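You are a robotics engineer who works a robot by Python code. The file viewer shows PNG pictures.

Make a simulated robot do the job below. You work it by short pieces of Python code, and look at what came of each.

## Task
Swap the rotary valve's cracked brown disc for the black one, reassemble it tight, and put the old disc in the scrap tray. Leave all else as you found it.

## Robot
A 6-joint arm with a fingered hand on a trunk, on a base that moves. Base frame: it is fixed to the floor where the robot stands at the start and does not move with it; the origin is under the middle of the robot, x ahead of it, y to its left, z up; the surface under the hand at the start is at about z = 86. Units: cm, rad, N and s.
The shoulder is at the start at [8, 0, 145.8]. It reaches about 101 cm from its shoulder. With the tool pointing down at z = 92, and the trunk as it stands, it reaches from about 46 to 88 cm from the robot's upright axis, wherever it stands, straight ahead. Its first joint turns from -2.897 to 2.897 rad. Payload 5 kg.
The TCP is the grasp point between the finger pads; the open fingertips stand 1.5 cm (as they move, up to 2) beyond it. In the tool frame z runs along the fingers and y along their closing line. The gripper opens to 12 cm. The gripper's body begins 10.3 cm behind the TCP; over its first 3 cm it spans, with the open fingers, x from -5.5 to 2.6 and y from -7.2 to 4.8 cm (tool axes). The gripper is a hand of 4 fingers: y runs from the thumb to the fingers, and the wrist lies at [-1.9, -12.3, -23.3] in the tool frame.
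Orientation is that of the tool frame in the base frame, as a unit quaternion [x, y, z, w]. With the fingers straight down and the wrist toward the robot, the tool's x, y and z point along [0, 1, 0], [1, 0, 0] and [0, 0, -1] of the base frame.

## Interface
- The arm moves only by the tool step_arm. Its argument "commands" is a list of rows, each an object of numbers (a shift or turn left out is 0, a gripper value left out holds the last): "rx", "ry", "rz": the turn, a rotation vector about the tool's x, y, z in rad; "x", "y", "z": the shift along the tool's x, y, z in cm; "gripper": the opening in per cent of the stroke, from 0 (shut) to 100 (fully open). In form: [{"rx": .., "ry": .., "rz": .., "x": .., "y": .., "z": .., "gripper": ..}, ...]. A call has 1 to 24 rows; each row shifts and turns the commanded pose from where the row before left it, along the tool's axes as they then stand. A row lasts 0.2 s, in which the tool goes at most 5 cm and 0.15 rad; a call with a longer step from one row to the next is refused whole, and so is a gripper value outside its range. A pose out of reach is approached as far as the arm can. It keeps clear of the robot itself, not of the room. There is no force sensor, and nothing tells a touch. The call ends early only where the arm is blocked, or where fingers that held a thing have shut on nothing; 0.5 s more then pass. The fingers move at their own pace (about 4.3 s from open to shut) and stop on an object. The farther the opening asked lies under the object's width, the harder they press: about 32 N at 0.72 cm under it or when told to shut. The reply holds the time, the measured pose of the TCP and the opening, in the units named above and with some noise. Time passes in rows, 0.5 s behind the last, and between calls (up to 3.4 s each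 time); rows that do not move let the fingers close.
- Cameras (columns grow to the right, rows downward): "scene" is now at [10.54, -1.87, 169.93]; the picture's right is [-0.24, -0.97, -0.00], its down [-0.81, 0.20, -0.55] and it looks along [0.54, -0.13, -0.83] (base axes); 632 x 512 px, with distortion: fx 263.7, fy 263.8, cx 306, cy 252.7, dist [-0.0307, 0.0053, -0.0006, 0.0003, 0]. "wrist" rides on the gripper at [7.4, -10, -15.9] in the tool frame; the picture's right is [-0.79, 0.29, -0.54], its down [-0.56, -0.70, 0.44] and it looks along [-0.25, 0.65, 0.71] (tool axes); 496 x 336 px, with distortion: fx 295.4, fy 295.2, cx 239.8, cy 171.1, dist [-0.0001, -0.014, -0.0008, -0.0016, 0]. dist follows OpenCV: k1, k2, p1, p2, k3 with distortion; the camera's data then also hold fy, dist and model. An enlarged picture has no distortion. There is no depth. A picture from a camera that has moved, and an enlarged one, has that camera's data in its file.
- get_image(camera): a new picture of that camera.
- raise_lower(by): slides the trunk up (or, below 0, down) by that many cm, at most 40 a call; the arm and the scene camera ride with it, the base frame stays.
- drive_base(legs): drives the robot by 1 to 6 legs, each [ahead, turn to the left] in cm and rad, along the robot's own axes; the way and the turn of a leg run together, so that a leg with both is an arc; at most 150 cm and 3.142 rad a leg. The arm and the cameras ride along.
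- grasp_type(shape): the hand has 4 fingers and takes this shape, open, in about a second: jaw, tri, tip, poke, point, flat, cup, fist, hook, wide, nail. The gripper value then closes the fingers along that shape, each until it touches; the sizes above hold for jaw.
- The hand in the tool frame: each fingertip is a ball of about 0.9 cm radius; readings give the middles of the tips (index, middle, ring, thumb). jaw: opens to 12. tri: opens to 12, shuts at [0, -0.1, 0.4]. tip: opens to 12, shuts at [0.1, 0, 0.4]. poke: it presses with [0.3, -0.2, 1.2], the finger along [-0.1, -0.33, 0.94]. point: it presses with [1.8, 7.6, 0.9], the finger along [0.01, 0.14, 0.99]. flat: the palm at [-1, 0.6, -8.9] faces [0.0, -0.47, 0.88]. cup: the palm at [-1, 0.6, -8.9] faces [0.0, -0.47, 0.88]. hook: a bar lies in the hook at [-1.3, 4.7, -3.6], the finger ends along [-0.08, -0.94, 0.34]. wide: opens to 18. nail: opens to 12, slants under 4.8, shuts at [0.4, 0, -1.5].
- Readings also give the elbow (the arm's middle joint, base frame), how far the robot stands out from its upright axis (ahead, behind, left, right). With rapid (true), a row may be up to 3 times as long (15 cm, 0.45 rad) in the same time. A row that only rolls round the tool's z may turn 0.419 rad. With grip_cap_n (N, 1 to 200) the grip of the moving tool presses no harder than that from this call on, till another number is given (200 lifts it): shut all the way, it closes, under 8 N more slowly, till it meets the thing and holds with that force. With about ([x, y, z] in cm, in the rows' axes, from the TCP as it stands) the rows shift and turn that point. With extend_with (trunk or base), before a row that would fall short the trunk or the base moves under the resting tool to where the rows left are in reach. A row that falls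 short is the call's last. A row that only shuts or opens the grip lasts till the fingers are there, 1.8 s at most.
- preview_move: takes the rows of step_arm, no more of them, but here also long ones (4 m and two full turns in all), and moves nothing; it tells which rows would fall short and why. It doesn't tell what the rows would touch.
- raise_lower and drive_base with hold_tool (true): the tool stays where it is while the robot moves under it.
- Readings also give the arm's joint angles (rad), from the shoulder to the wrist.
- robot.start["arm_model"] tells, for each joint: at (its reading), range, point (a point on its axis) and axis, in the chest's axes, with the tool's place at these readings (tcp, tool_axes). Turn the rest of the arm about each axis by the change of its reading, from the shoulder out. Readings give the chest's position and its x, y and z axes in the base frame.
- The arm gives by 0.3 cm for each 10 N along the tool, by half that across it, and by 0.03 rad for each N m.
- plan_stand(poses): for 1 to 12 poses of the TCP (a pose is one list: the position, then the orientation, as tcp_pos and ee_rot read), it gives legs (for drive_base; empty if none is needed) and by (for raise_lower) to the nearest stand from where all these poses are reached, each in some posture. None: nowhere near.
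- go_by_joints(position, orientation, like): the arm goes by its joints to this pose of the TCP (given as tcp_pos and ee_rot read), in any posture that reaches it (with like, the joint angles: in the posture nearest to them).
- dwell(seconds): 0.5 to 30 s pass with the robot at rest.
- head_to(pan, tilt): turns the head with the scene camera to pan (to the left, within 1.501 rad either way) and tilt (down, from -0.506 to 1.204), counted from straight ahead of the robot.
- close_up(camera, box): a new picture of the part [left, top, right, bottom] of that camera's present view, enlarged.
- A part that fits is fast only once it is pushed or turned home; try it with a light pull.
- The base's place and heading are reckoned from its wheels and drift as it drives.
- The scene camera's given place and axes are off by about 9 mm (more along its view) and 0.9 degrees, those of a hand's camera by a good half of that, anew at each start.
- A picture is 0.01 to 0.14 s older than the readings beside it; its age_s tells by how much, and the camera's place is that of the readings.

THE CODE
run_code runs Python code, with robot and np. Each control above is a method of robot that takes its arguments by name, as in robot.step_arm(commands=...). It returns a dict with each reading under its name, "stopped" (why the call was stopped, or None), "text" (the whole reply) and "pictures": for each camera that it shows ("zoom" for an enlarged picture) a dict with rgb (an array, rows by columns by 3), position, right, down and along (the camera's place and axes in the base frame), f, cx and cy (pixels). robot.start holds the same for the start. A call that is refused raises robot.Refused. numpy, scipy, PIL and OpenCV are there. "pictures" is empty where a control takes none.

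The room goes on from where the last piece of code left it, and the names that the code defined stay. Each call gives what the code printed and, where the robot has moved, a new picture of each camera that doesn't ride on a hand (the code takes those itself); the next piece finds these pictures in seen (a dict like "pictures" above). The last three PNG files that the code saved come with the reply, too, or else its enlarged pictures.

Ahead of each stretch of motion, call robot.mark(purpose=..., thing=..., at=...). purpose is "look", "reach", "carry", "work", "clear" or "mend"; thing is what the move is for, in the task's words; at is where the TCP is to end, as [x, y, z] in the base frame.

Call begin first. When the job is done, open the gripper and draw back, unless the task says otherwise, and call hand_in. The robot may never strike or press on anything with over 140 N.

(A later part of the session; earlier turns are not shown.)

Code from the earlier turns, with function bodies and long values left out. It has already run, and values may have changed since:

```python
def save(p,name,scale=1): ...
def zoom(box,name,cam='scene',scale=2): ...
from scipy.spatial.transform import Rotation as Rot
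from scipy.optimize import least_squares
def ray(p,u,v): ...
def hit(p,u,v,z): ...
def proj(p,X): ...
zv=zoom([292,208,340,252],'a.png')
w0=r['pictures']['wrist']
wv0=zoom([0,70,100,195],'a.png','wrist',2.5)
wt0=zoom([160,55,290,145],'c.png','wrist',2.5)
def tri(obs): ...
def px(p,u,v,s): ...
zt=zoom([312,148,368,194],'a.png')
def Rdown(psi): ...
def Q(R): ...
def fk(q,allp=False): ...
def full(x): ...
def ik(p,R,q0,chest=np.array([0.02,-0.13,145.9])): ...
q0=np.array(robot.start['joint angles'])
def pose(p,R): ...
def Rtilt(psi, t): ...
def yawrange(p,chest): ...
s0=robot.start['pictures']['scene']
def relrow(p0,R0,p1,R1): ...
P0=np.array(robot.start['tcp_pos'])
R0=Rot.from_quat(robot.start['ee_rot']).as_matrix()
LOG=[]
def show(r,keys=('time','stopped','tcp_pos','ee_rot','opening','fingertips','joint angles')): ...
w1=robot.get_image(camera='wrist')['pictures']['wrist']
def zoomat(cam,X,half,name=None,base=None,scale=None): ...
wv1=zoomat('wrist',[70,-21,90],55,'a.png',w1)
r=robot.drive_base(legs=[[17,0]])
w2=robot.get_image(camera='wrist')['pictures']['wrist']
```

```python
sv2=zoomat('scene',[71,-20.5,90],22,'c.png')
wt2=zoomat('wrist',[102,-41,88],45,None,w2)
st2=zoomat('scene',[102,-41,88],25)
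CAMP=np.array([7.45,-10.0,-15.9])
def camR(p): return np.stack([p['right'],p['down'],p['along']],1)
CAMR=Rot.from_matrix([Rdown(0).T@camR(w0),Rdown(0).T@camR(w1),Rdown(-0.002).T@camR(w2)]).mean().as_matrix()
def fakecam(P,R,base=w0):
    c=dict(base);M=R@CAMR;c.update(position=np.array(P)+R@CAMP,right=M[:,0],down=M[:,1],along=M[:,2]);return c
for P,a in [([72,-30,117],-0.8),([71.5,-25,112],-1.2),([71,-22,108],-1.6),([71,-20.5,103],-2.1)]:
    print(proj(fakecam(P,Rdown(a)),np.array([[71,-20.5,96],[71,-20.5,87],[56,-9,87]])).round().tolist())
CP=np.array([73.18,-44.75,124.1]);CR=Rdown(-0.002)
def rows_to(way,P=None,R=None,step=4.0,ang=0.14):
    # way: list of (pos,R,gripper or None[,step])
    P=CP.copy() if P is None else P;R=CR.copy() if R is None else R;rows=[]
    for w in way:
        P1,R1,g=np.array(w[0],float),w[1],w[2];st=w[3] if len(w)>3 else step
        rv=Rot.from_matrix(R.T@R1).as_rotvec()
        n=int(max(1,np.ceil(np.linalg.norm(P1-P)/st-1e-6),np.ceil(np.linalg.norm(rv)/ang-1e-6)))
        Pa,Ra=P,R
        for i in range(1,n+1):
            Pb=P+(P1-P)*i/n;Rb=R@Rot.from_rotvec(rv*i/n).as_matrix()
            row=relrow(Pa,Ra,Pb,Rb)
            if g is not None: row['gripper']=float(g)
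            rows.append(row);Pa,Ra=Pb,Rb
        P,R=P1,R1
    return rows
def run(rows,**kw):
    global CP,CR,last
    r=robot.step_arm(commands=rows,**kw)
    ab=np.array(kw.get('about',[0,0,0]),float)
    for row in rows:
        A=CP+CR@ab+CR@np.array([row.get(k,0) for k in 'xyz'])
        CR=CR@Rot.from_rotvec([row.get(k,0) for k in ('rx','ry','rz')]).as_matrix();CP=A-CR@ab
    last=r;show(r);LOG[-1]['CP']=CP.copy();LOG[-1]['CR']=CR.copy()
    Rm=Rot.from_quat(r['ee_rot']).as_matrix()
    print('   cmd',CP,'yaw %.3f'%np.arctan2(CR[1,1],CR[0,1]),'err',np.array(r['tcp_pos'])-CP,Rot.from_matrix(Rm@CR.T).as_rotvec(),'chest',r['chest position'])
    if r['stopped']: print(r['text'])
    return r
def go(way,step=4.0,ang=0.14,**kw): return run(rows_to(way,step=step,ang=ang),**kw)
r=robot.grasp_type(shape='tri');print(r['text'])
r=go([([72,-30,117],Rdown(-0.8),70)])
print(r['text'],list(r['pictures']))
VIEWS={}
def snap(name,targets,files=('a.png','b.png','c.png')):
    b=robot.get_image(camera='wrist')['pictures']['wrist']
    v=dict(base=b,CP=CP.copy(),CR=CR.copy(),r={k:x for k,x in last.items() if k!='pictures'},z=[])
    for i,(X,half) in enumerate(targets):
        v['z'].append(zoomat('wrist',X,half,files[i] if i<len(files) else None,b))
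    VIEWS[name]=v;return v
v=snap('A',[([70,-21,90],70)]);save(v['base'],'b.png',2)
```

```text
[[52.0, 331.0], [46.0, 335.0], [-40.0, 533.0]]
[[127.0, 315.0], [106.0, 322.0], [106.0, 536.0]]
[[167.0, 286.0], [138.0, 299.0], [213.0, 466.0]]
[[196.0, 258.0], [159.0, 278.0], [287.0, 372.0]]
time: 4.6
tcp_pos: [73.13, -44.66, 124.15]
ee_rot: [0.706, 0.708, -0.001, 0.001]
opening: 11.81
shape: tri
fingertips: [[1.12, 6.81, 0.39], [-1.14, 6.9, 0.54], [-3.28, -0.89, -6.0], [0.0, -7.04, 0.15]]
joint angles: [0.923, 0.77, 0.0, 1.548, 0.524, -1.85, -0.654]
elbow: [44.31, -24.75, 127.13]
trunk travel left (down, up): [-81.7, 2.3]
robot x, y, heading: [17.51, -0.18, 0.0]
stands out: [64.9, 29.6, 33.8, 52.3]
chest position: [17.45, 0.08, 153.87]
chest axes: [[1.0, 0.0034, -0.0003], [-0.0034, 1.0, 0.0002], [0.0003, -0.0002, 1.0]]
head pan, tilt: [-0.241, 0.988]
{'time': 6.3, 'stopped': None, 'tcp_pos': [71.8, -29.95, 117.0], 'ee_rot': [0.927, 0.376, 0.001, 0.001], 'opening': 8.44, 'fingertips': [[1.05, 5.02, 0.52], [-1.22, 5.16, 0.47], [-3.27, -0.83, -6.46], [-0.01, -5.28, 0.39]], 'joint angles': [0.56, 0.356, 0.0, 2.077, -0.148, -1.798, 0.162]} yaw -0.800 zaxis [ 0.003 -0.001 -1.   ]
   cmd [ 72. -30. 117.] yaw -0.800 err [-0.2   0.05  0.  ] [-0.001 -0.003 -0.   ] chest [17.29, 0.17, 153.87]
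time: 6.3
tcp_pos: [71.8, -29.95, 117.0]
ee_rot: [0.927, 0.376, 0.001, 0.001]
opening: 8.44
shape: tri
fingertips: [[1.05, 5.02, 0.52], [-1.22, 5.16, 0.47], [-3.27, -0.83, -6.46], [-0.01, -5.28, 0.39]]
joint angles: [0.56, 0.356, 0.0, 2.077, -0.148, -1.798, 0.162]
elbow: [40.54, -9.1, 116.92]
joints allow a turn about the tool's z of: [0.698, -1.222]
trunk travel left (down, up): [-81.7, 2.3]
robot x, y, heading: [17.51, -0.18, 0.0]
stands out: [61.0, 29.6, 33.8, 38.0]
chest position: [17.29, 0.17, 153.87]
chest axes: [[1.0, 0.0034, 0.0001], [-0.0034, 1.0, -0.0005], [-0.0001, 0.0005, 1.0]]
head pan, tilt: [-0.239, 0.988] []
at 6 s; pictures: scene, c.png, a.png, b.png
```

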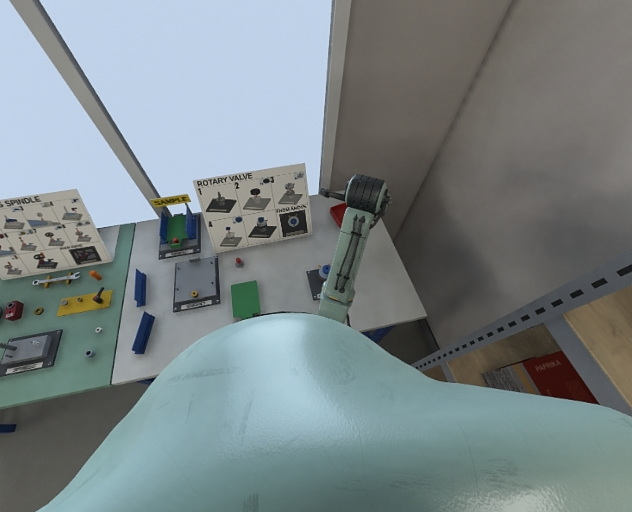

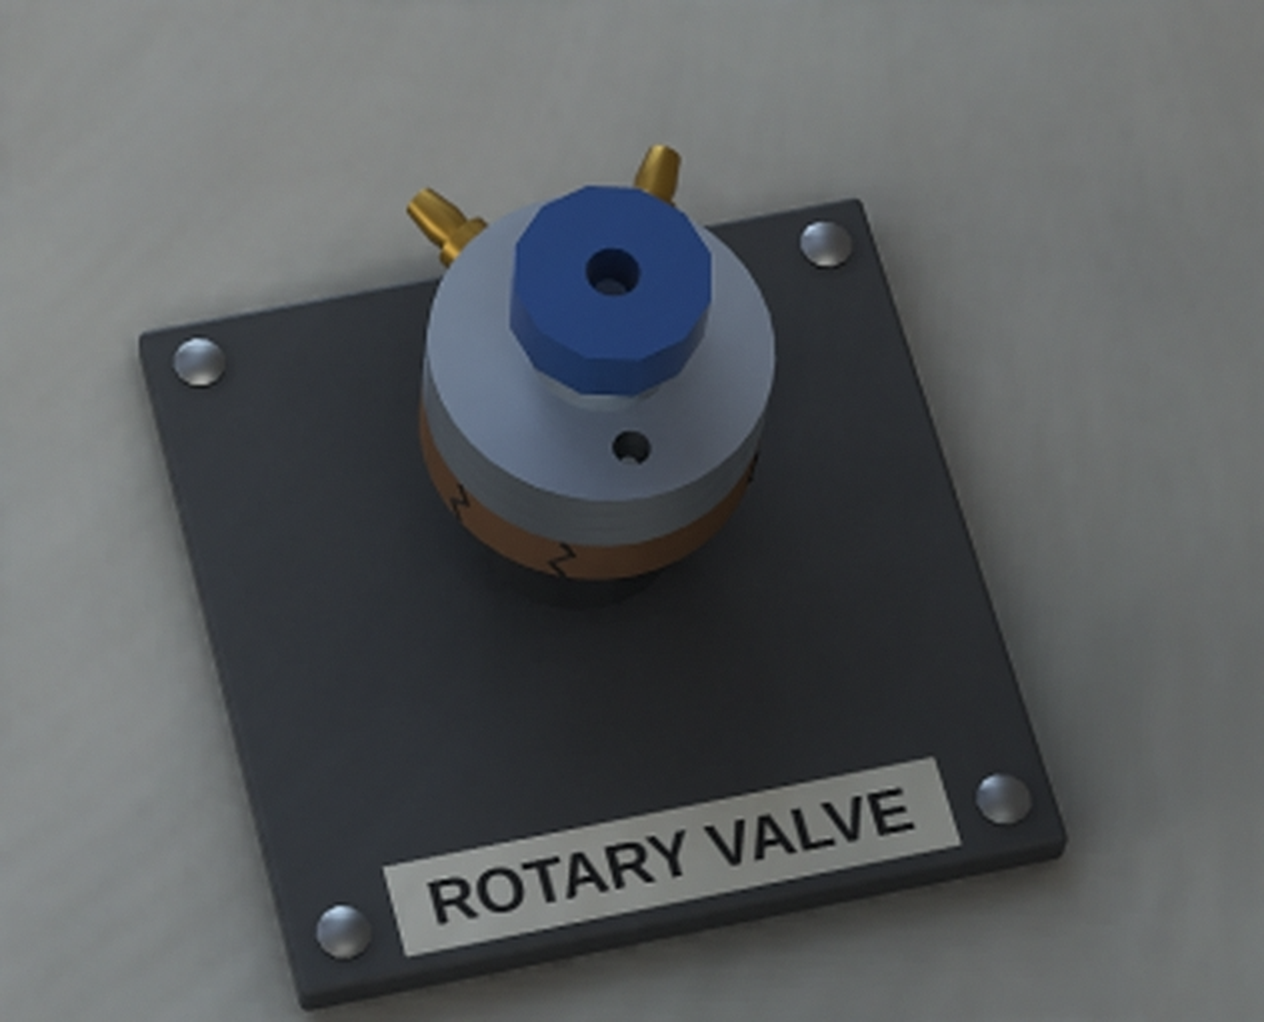

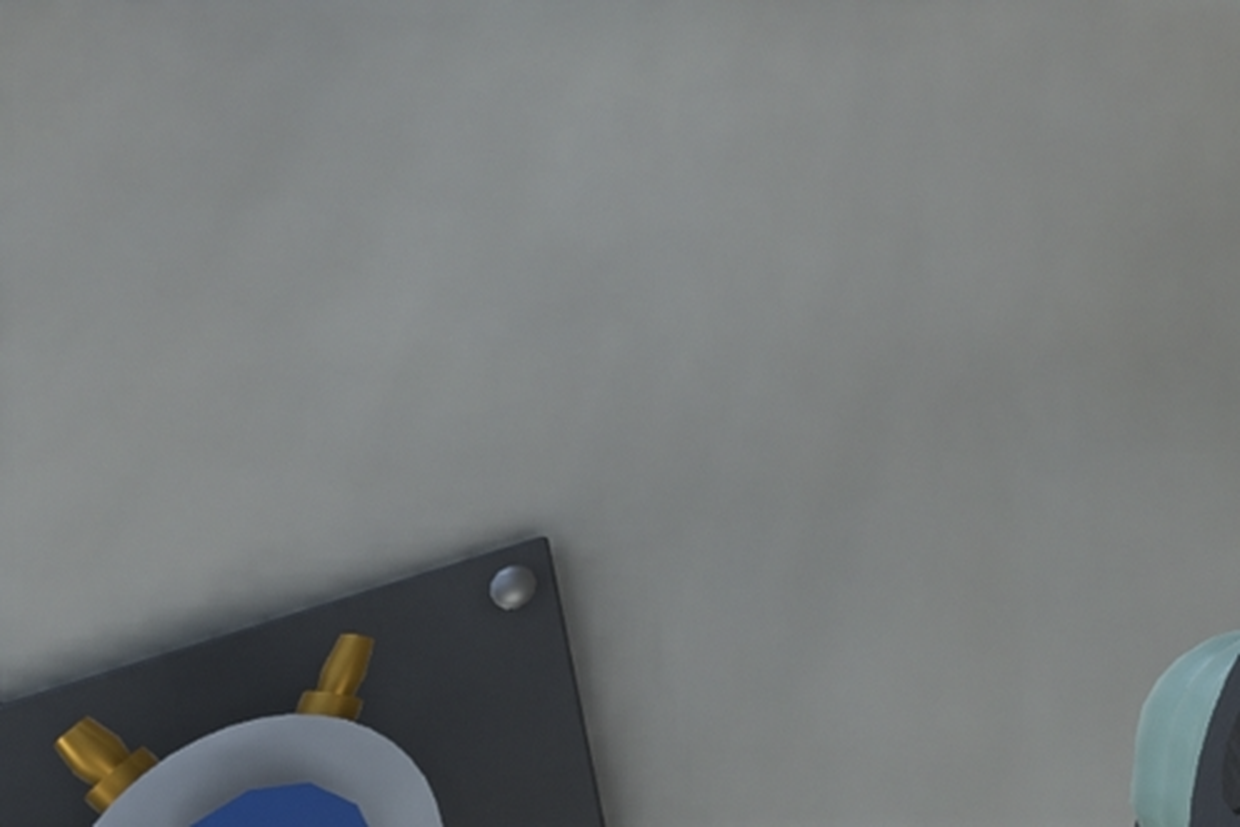

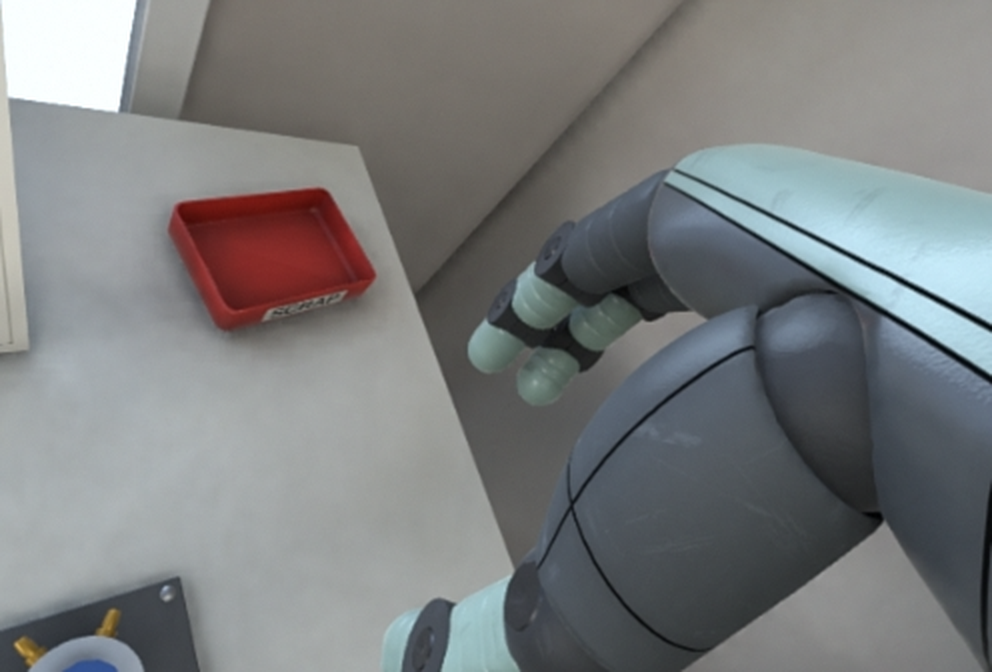

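```python
vA=VIEWS['A'];vA['z'].append(zoomat('wrist',[102,-41,88],50,None,vA['base']))
vA['tips']=zoomat('wrist',CP+CR@np.array([0,5.1,0.5]),35,None,vA['base'])
CH=np.array([17.36,0.12,153.85])
qn=np.array(last['joint angles'])
for P,a in [([70,-23,109],-1.2),([71,-22,106],-1.5),([71,-20.5,102],-1.7),([71,-20.5,100],-1.9),([71,-20.5,96],-2.1),([71,-20.5,96],1.6),([71,-20.5,100],1.3)]:
    print(P,a,ik(np.array(P),Rdown(a),qn,CH))
def chk(rows,**kw):
    t=robot.preview_move(commands=rows,**kw)['text'].split('\n')[0];print('preview:',t[:300]);return 'fall short' not in t
rows=rows_to([([70,-23,109],Rdown(-1.2),55)])
if chk(rows):
    run(rows);v=snap('B',[([71,-20.5,90],70)]);save(v['base'],'b.png',2)
```

```text
[70, -23, 109] -1.2 (array([ 0.312,  0.18 ,  0.   ,  2.051, -0.495, -1.762,  0.674]), np.float64(2.2031021618844616e-14))
[71, -22, 106] -1.5 (array([ 0.23 ,  0.226,  0.   ,  1.888, -0.637, -1.834,  1.01 ]), np.float64(6.671318636781848e-14))
[71, -20.5, 102] -1.7 (array([ 0.179,  0.238,  0.   ,  1.746, -0.68 , -1.868,  1.276]), np.float64(9.748442909058616e-12))
[71, -20.5, 100] -1.9 (array([ 0.174,  0.284,  0.   ,  1.62 , -0.687, -1.927,  1.486]), np.float64(8.364544515056864e-12))
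[71, -20.5, 96] -2.1 (array([ 0.178,  0.331,  0.   ,  1.432, -0.649, -1.934,  1.737]), np.float64(3.3068042751052753e-11))
[71, -20.5, 96] 1.6 (array([ 0.601,  0.531,  0.   ,  1.112,  0.563, -1.994, -2.057]), np.float64(1.2981807940980343e-11))
[71, -20.5, 100] 1.3 (array([ 0.641,  0.452,  0.   ,  1.36 ,  0.66 , -1.985, -1.721]), np.float64(1.6729249685005572e-09))
preview: every row is in reach
{'time': 7.4, 'stopped': None, 'tcp_pos': [69.54, -22.97, 108.79], 'ee_rot': [0.982, 0.187, 0.002, 0.004], 'opening': 6.02, 'fingertips': [[1.11, 3.9, 0.53], [-1.09, 3.83, 0.38], [-3.34, -0.81, -6.72], [0.01, -3.85, 0.27]], 'joint angles': [0.316, 0.164, 0.0, 2.065, -0.496, -1.749, 0.672]} yaw -1.194 zaxis [ 0.005 -0.007 -1.   ]
   cmd [ 70. -23. 109.] yaw -1.200 err [-0.46  0.03 -0.21] [-0.007 -0.005  0.006] chest [17.29, 0.14, 153.87]
at 8 s; pictures: scene, a.png, b.png
```

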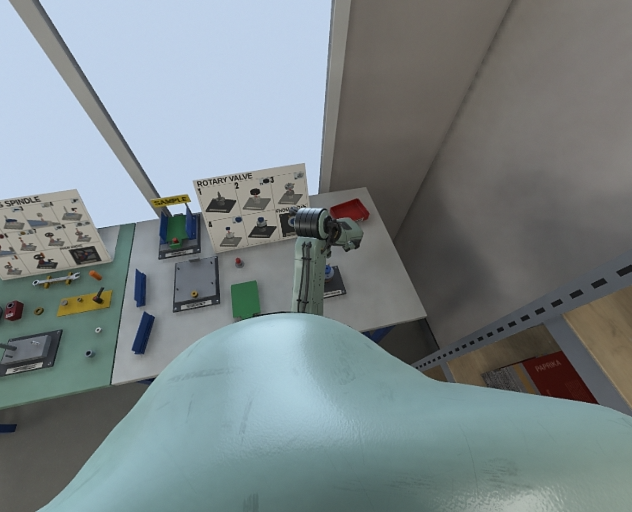

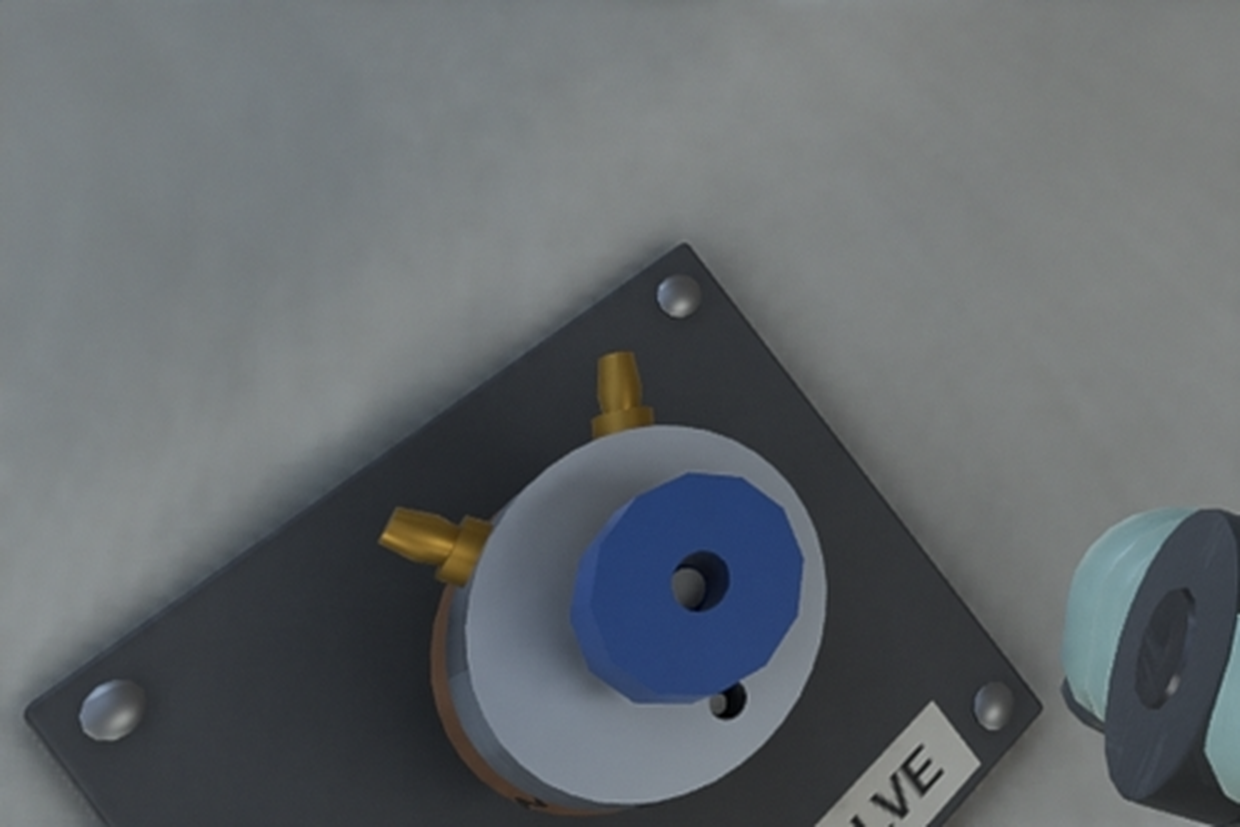

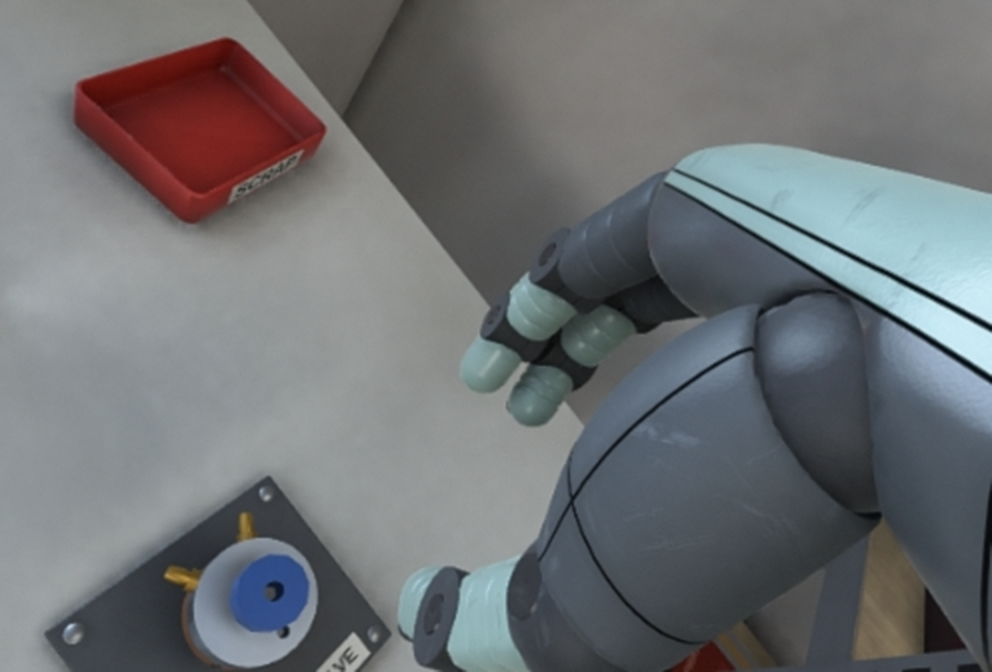

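```python
v=snap('B',[([71,-20.5,90],62),([102,-41,88],55),(CP+CR@np.array([0,3.9,0.5]),35)])
v['z'].append(zoomat('wrist',CP+CR@np.array([0,-3.9,0.3]),35,None,v['base']))
def toolfromcam(p):
    R=Rot.from_matrix(camR(p)@CAMR.T).as_matrix();return np.array(p['position'])-R@CAMP,R
P,R=toolfromcam(v['base']);print(P,P-CP,Rot.from_matrix(R@CR.T).as_rotvec())
r=robot.get_image(camera='wrist');print({k:x for k,x in r.items() if k!='pictures'})
```

```text
[ 69.758 -23.07  108.731] [-0.242 -0.07  -0.269] [-0.007 -0.003  0.007]
{'stopped': None, 'text': 'taken', 'taken': ''}
at 8 s; pictures: a.png, b.png, c.png
```

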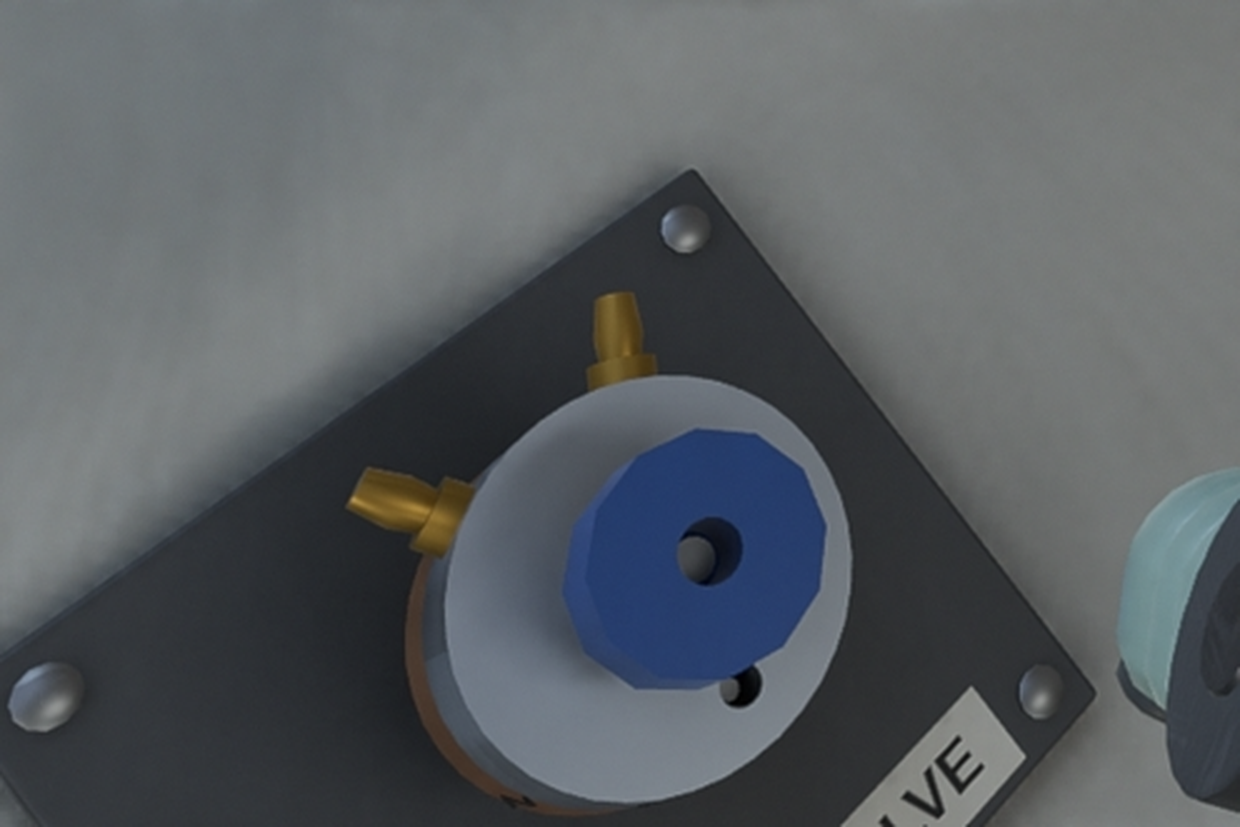

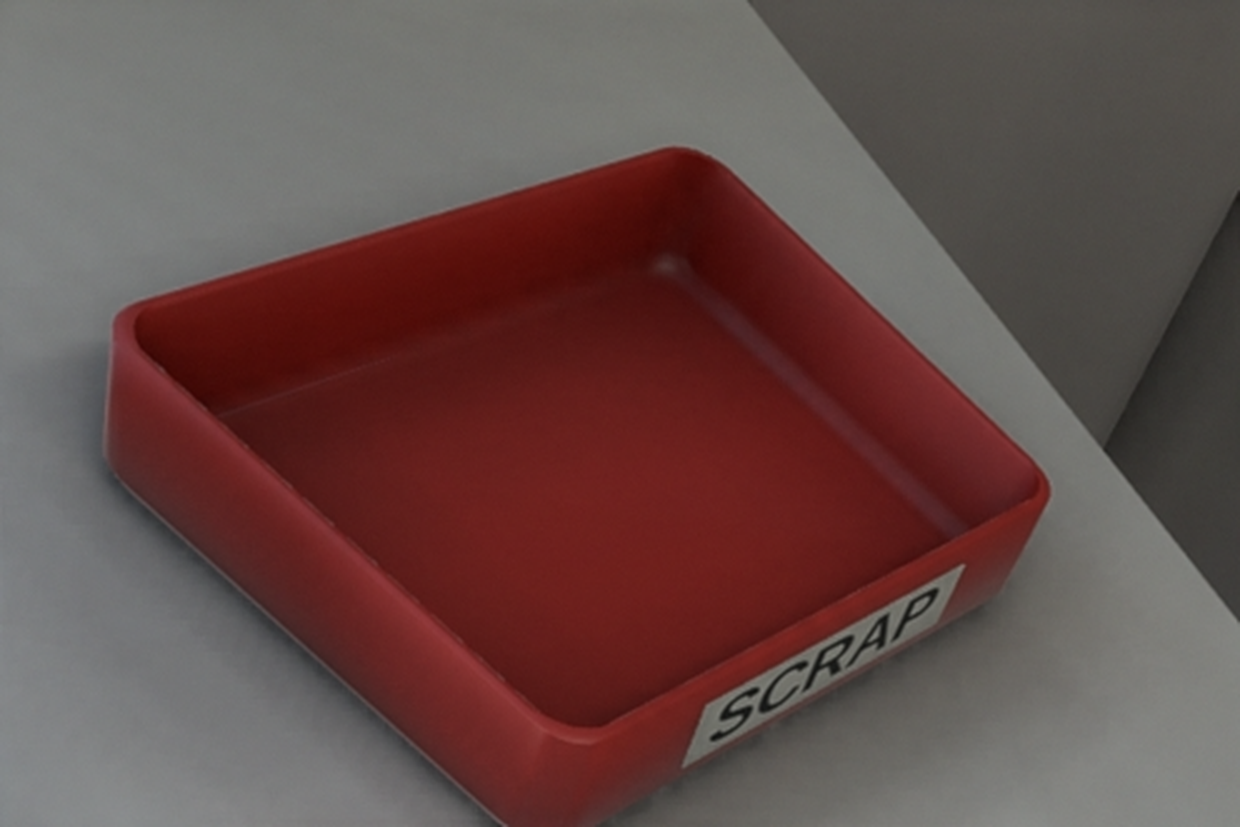

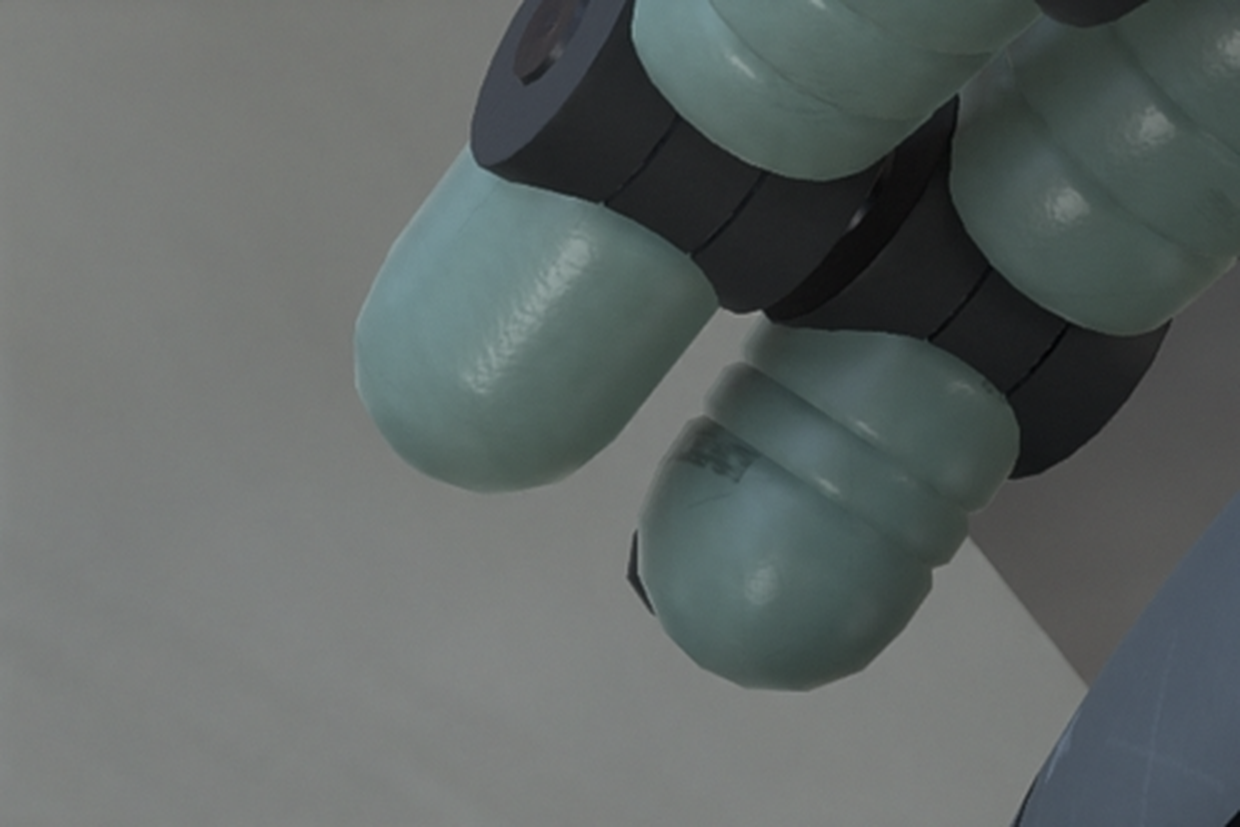

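```python
save(wt2,'a.png',2.5);save(vA['z'][1],'b.png',2.5);save(st2,'c.png',2)
print((proj(v['z'][2],P+np.array(last['fingertips'])@R.T)+.5)*2.5-.5, v['z'][2]['f'])
```

```text
[[ 487.55   363.261]
 [ 761.645  545.814]
 [1882.326 1031.268]
 [ 246.99  1595.685]] 1392.9
at 8 s; pictures: a.png, b.png, c.png
```

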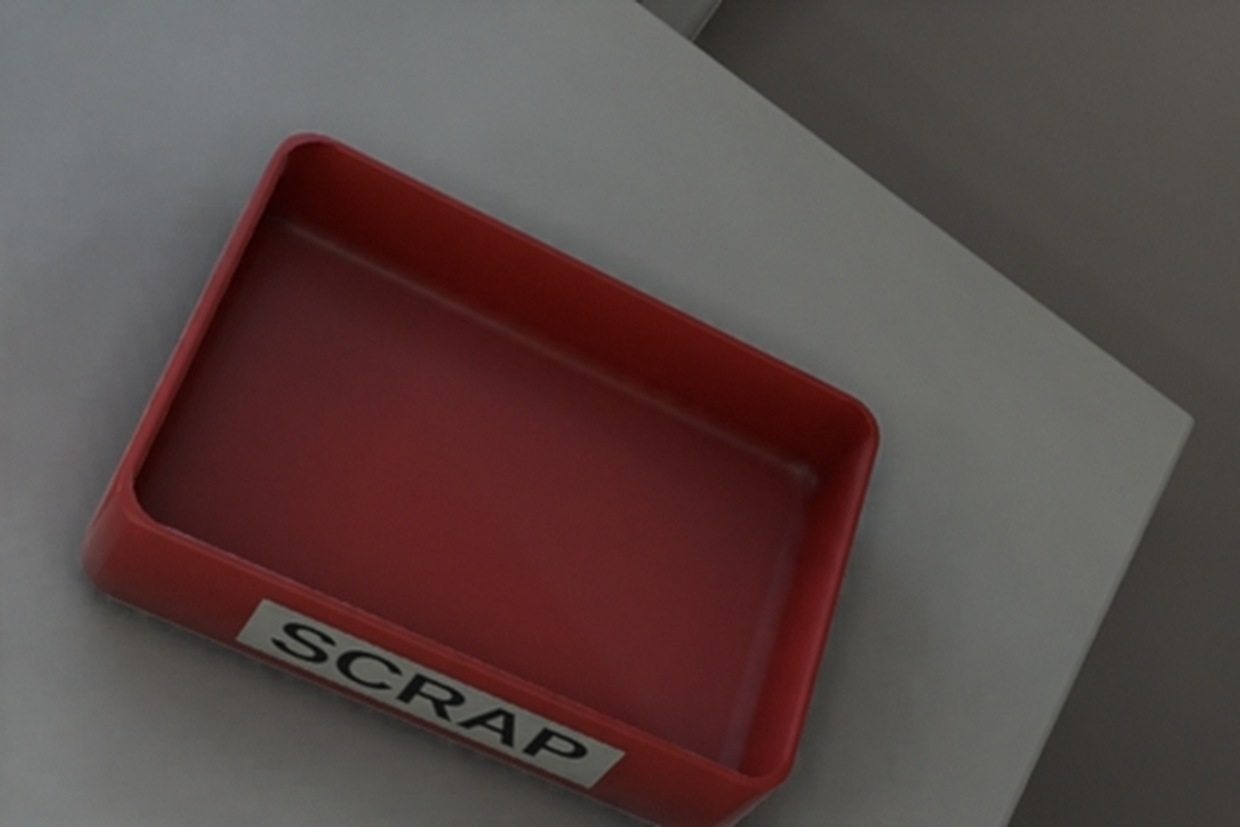

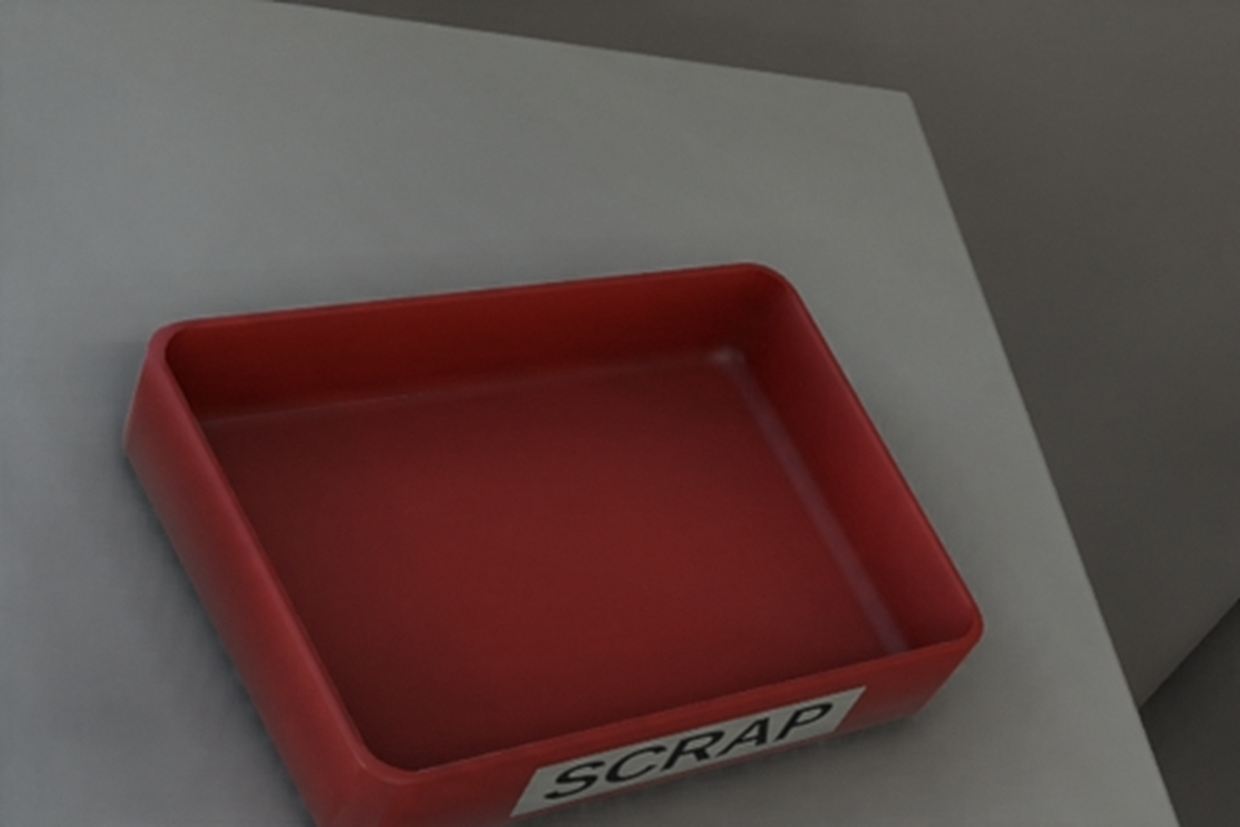

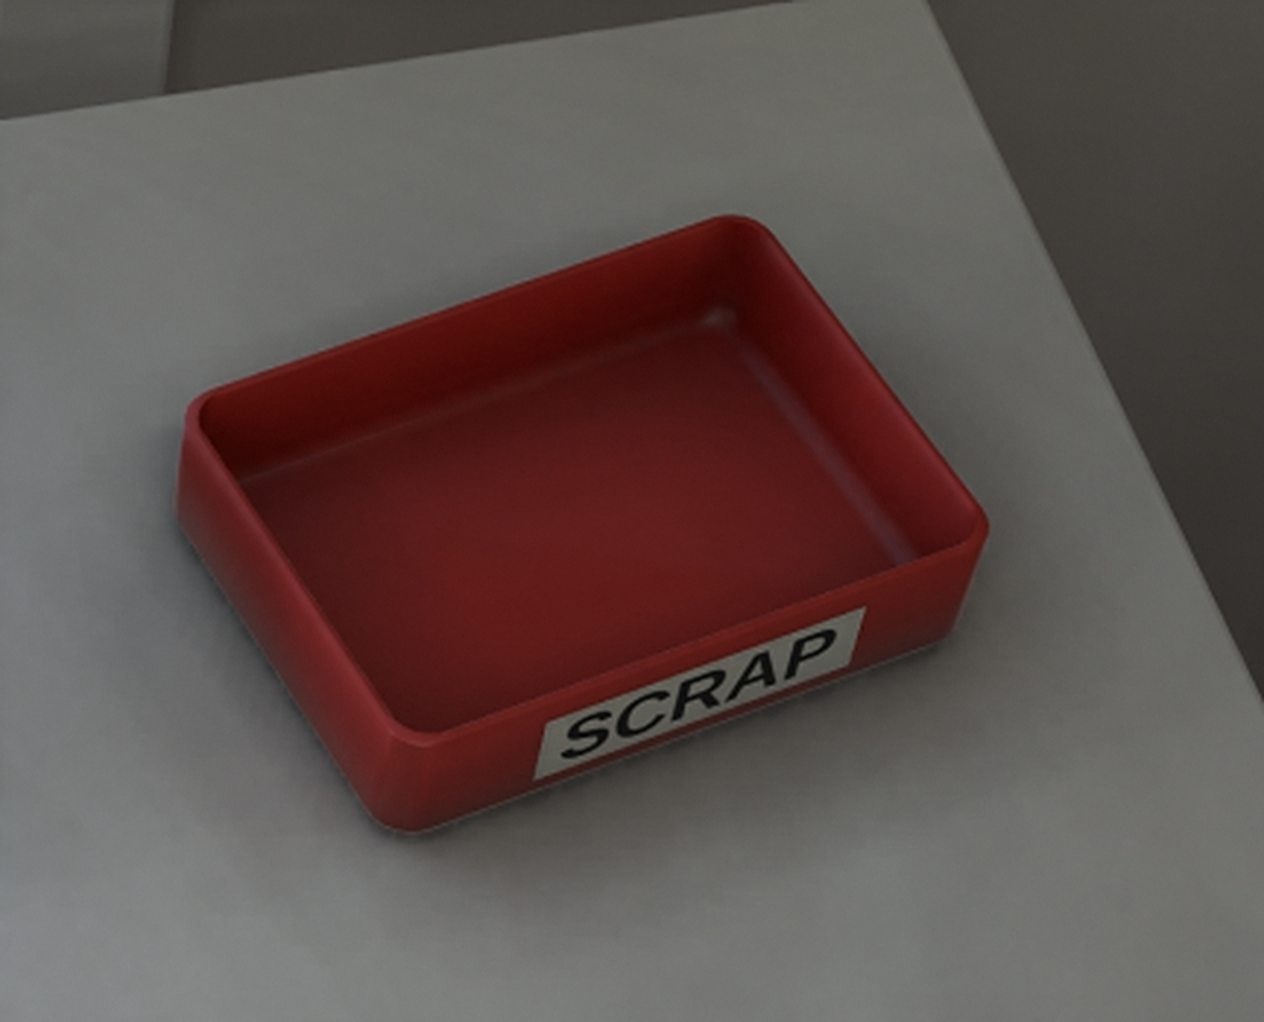

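```python
vB=VIEWS['B']
OBS=[ # view id, cam, predrive, picture, scale, points
('s0','s',1,zv,2,dict(nut=(609,242),hole=(630,427),rFR=(844,321),rNR=(1006,811),rFL=(222,425),rNL=(351,926),lTR=(941,773),lBR=(964,851),lTL=(393,869),lBL=(413,949))),
('s0','s',1,zt,2,dict(tTL=(576,765),tTR=(919,656),tBR=(906,728),tBL=(565,840),cor=(997,88))),
('s2','s',0,sv2,2,dict(nut=(613,271),hole=(631,447),rFR=(825,244),rNR=(1003,798),rFL=(199,362),rNL=(343,931),lTR=(935,757),lBR=(961,845),lTL=(383,866),lBL=(406,956))),
('s2','s',0,st2,2,dict(tTL=(547,724),tTR=(866,607),tBR=(851,664),tBL=(533,782))),
('w0','w',1,wv0,2.5,dict(nut=(338,133),hole=(256,264),rFR=(681,422),rNR=(331,736),lTR=(328,679),lBR=(268,733))),
('w0','w',1,wt0,2.5,dict(tTL=(304,451),tTR=(608,625),tBR=(567,672),tBL=(266,504),cor=(1036,468))),
('w1','w',1,wv1,2.5,dict(nut=(205,266),hole=(124,393),rFR=(557,509),rFL=(99,215),lTR=(195,793))),
('w2','w',0,wt2,2.5,dict(tTL=(264,599),tTR=(625,752),tBR=(592,788),tBL=(236,639),cor=(1195,419))),
('A','w',0,vA['z'][1],2.5,dict(tTL=(537,769),tTR=(866,686),tBR=(833,732),tBL=(510,817),cor=(909,92))),
('A','w',0,vA['z'][0],2.5,dict(rFR=(513,587))),
('B','w',0,vB['z'][0],2.5,dict(nut=(710,551),hole=(740,686),rFR=(685,228),rNR=(1041,691),rFL=(47,696),lTR=(973,686),lBR=(1026,756))),
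('B','w',0,vB['z'][1],2.5,dict(tTL=(704,706),tTR=(965,563),tBR=(938,628),tBL=(682,768))),
]
def corr(p,m,n=np.zeros(6),drift=None):
    M=Rot.from_matrix(camR(p)).as_matrix();o=np.array(p['position'],float)
    o=o+M@m[:3];M=M@Rot.from_rotvec(m[3:]).as_matrix()
    o=o+n[:3];M=Rot.from_rotvec(n[3:]).as_matrix()@M
    if drift is not None:
        D=Rot.from_rotvec([0,0,drift[2]]).as_matrix();o=D@o+np.r_[drift[:2],0];M=D@M
    c=dict(p);c.update(position=o,right=M[:,0],down=M[:,1],along=M[:,2]);return c
def BA(OBS,tips=True):
    ids=sorted({o[0] for o in OBS});names=sorted({k for o in OBS for k in o[5]})
    X0=np.array([tri([px(o[3],*o[5][k],o[4]) for o in OBS if k in o[5]])[0] for k in names])
    Pb,Rb=toolfromcam(vB['base']);T=Pb+np.array(vB['r']['fingertips'])[:2]@Rb.T
    def f(x):
        m={'w':x[:6],'s':x[6:12]};dr=x[12:15];N=x[15:15+6*len(ids)].reshape(-1,6);X=x[15+6*len(ids):].reshape(-1,3)
        res=[m['w']/np.r_[[.35]*3,[.007]*3],m['s']/np.r_[[.7]*3,[.012]*3],dr/[.4,.4,.005],(N/np.r_[[.08]*3,[.002]*3]).ravel()]
        for i,c,pre,p,s,pts in OBS:
            cc=corr(p,m[c],N[ids.index(i)],dr if pre else None)
            res.append((((proj(cc,X[[names.index(k) for k in pts]])+.5)*s-.5-np.array(list(pts.values())))/1.5).ravel())
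        zz=X[[names.index(k) for k in ('rFR','rNR','rFL','rNL')],2];res.append((zz-zz.mean())/.01)
        if tips: res.append((((proj(corr(vB['z'][2],m['w']),T)+.5)*2.5-.5-[[502,347],[787,543]])/12).ravel())
        return np.concatenate(res)
    s=least_squares(f,np.r_[np.zeros(15+6*len(ids)),X0.ravel()],x_scale='jac')
    sd=np.sqrt(np.diag(np.linalg.inv(s.jac.T@s.jac)));x=s.x;k=15+6*len(ids)
    print('cost',2*s.cost,len(s.fun)-len(x));print('w',x[:6],sd[:6]);print('s',x[6:12],sd[6:12]);print('drift',x[12:15])
    for i,n in enumerate(ids): print(n,x[15+6*i:21+6*i])
    for i,n in enumerate(names): print(n,x[k+3*i:k+3*i+3],sd[k+3*i:k+3*i+3])
    return dict(w=x[:6],s=x[6:12],dr=x[12:15],N={n:x[15+6*i:21+6*i] for i,n in enumerate(ids)},X={n:x[k+3*i:k+3*i+3] for i,n in enumerate(names)})
ba=BA(OBS)
```

```text
cost 58.72285395036135 97
w [-0.15   0.267  1.254  0.007  0.005  0.007] [0.083 0.093 0.2   0.004 0.003 0.004]
s [-0.576  0.282 -1.356 -0.016  0.012 -0.   ] [0.355 0.263 0.409 0.003 0.003 0.005]
drift [0.063 0.111 0.002]
A [ 0.081 -0.036  0.06  -0.002 -0.002  0.001]
B [-0.095 -0.01  -0.029  0.001  0.001 -0.001]
s0 [-0.021  0.006  0.009 -0.     0.    -0.001]
s2 [ 0.01   0.004  0.004 -0.     0.     0.   ]
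w0 [-0.006  0.021 -0.01   0.001  0.     0.   ]
w1 [ 0.029 -0.023 -0.027 -0.002 -0.001  0.   ]
w2 [ 0.001  0.038 -0.006  0.002  0.001 -0.   ]
cor [115.246 -54.782  85.807] [0.324 0.259 0.354]
hole [ 68.361 -20.243  92.754] [0.105 0.148 0.213]
lBL [ 63.168 -15.395  86.791] [0.158 0.175 0.292]
lBR [ 62.931 -24.814  86.733] [0.115 0.163 0.237]
lTL [ 64.759 -15.444  86.835] [0.157 0.171 0.292]
lTR [ 64.493 -24.858  86.795] [0.11  0.158 0.236]
nut [ 70.264 -20.304  95.17 ] [0.1   0.143 0.204]
rFL [ 74.529 -14.801  86.82 ] [0.119 0.151 0.239]
rFR [ 74.224 -26.005  86.817] [0.097 0.137 0.239]
rNL [ 63.824 -14.507  86.819] [0.131 0.172 0.239]
rNR [ 63.501 -25.709  86.819] [0.111 0.161 0.238]
tBL [ 93.083 -37.158  86.798] [0.145 0.148 0.274]
tBR [ 94.554 -45.08   86.768] [0.167 0.168 0.283]
tTL [ 93.121 -37.17   88.742] [0.143 0.147 0.263]
tTR [ 94.593 -45.059  88.724] [0.165 0.166 0.272]
at 8 s; pictures: none, as the robot has not moved
```

```python
robot.mark(purpose='reach',thing='blue nut of the rotary valve',at=[70.3,-20.3,95])
rows=rows_to([([70.4,-20.3,100],Rdown(-1.85),55)])
if chk(rows): run(rows)
```

```text
preview: every row is in reach
{'time': 9.0, 'stopped': None, 'tcp_pos': [70.22, -20.18, 100.05], 'ee_rot': [0.99, -0.139, -0.003, 0.003], 'opening': 6.54, 'fingertips': [[1.07, 4.14, 0.45], [-1.1, 4.13, 0.54], [-3.3, -0.83, -6.53], [-0.05, -4.33, 0.4]], 'joint angles': [0.168, 0.251, 0.0, 1.672, -0.696, -1.92, 1.436]} yaw -1.850 zaxis [-0.007 -0.005 -1.   ]
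   cmd [ 70.4 -20.3 100. ] yaw -1.850 err [-0.18  0.12  0.05] [-0.005  0.007  0.   ] chest [17.5, 0.19, 153.82]
at 9 s; pictures: scene
```

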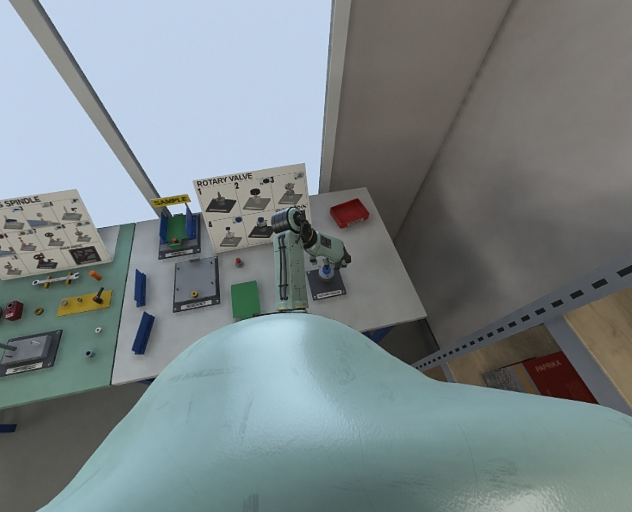

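```python
v=snap('C',[([69.5,-20.3,89],80),([70.3,-20.3,93.5],42)]);save(v['base'],'c.png',2)
P,R=toolfromcam(v['base']);print(P,P-CP,Rot.from_matrix(R@CR.T).as_rotvec())
```

```text
[ 70.264 -20.018 100.104] [-0.136  0.282  0.104] [-0.006  0.008 -0.001]
at 9 s; pictures: a.png, b.png, c.png
```

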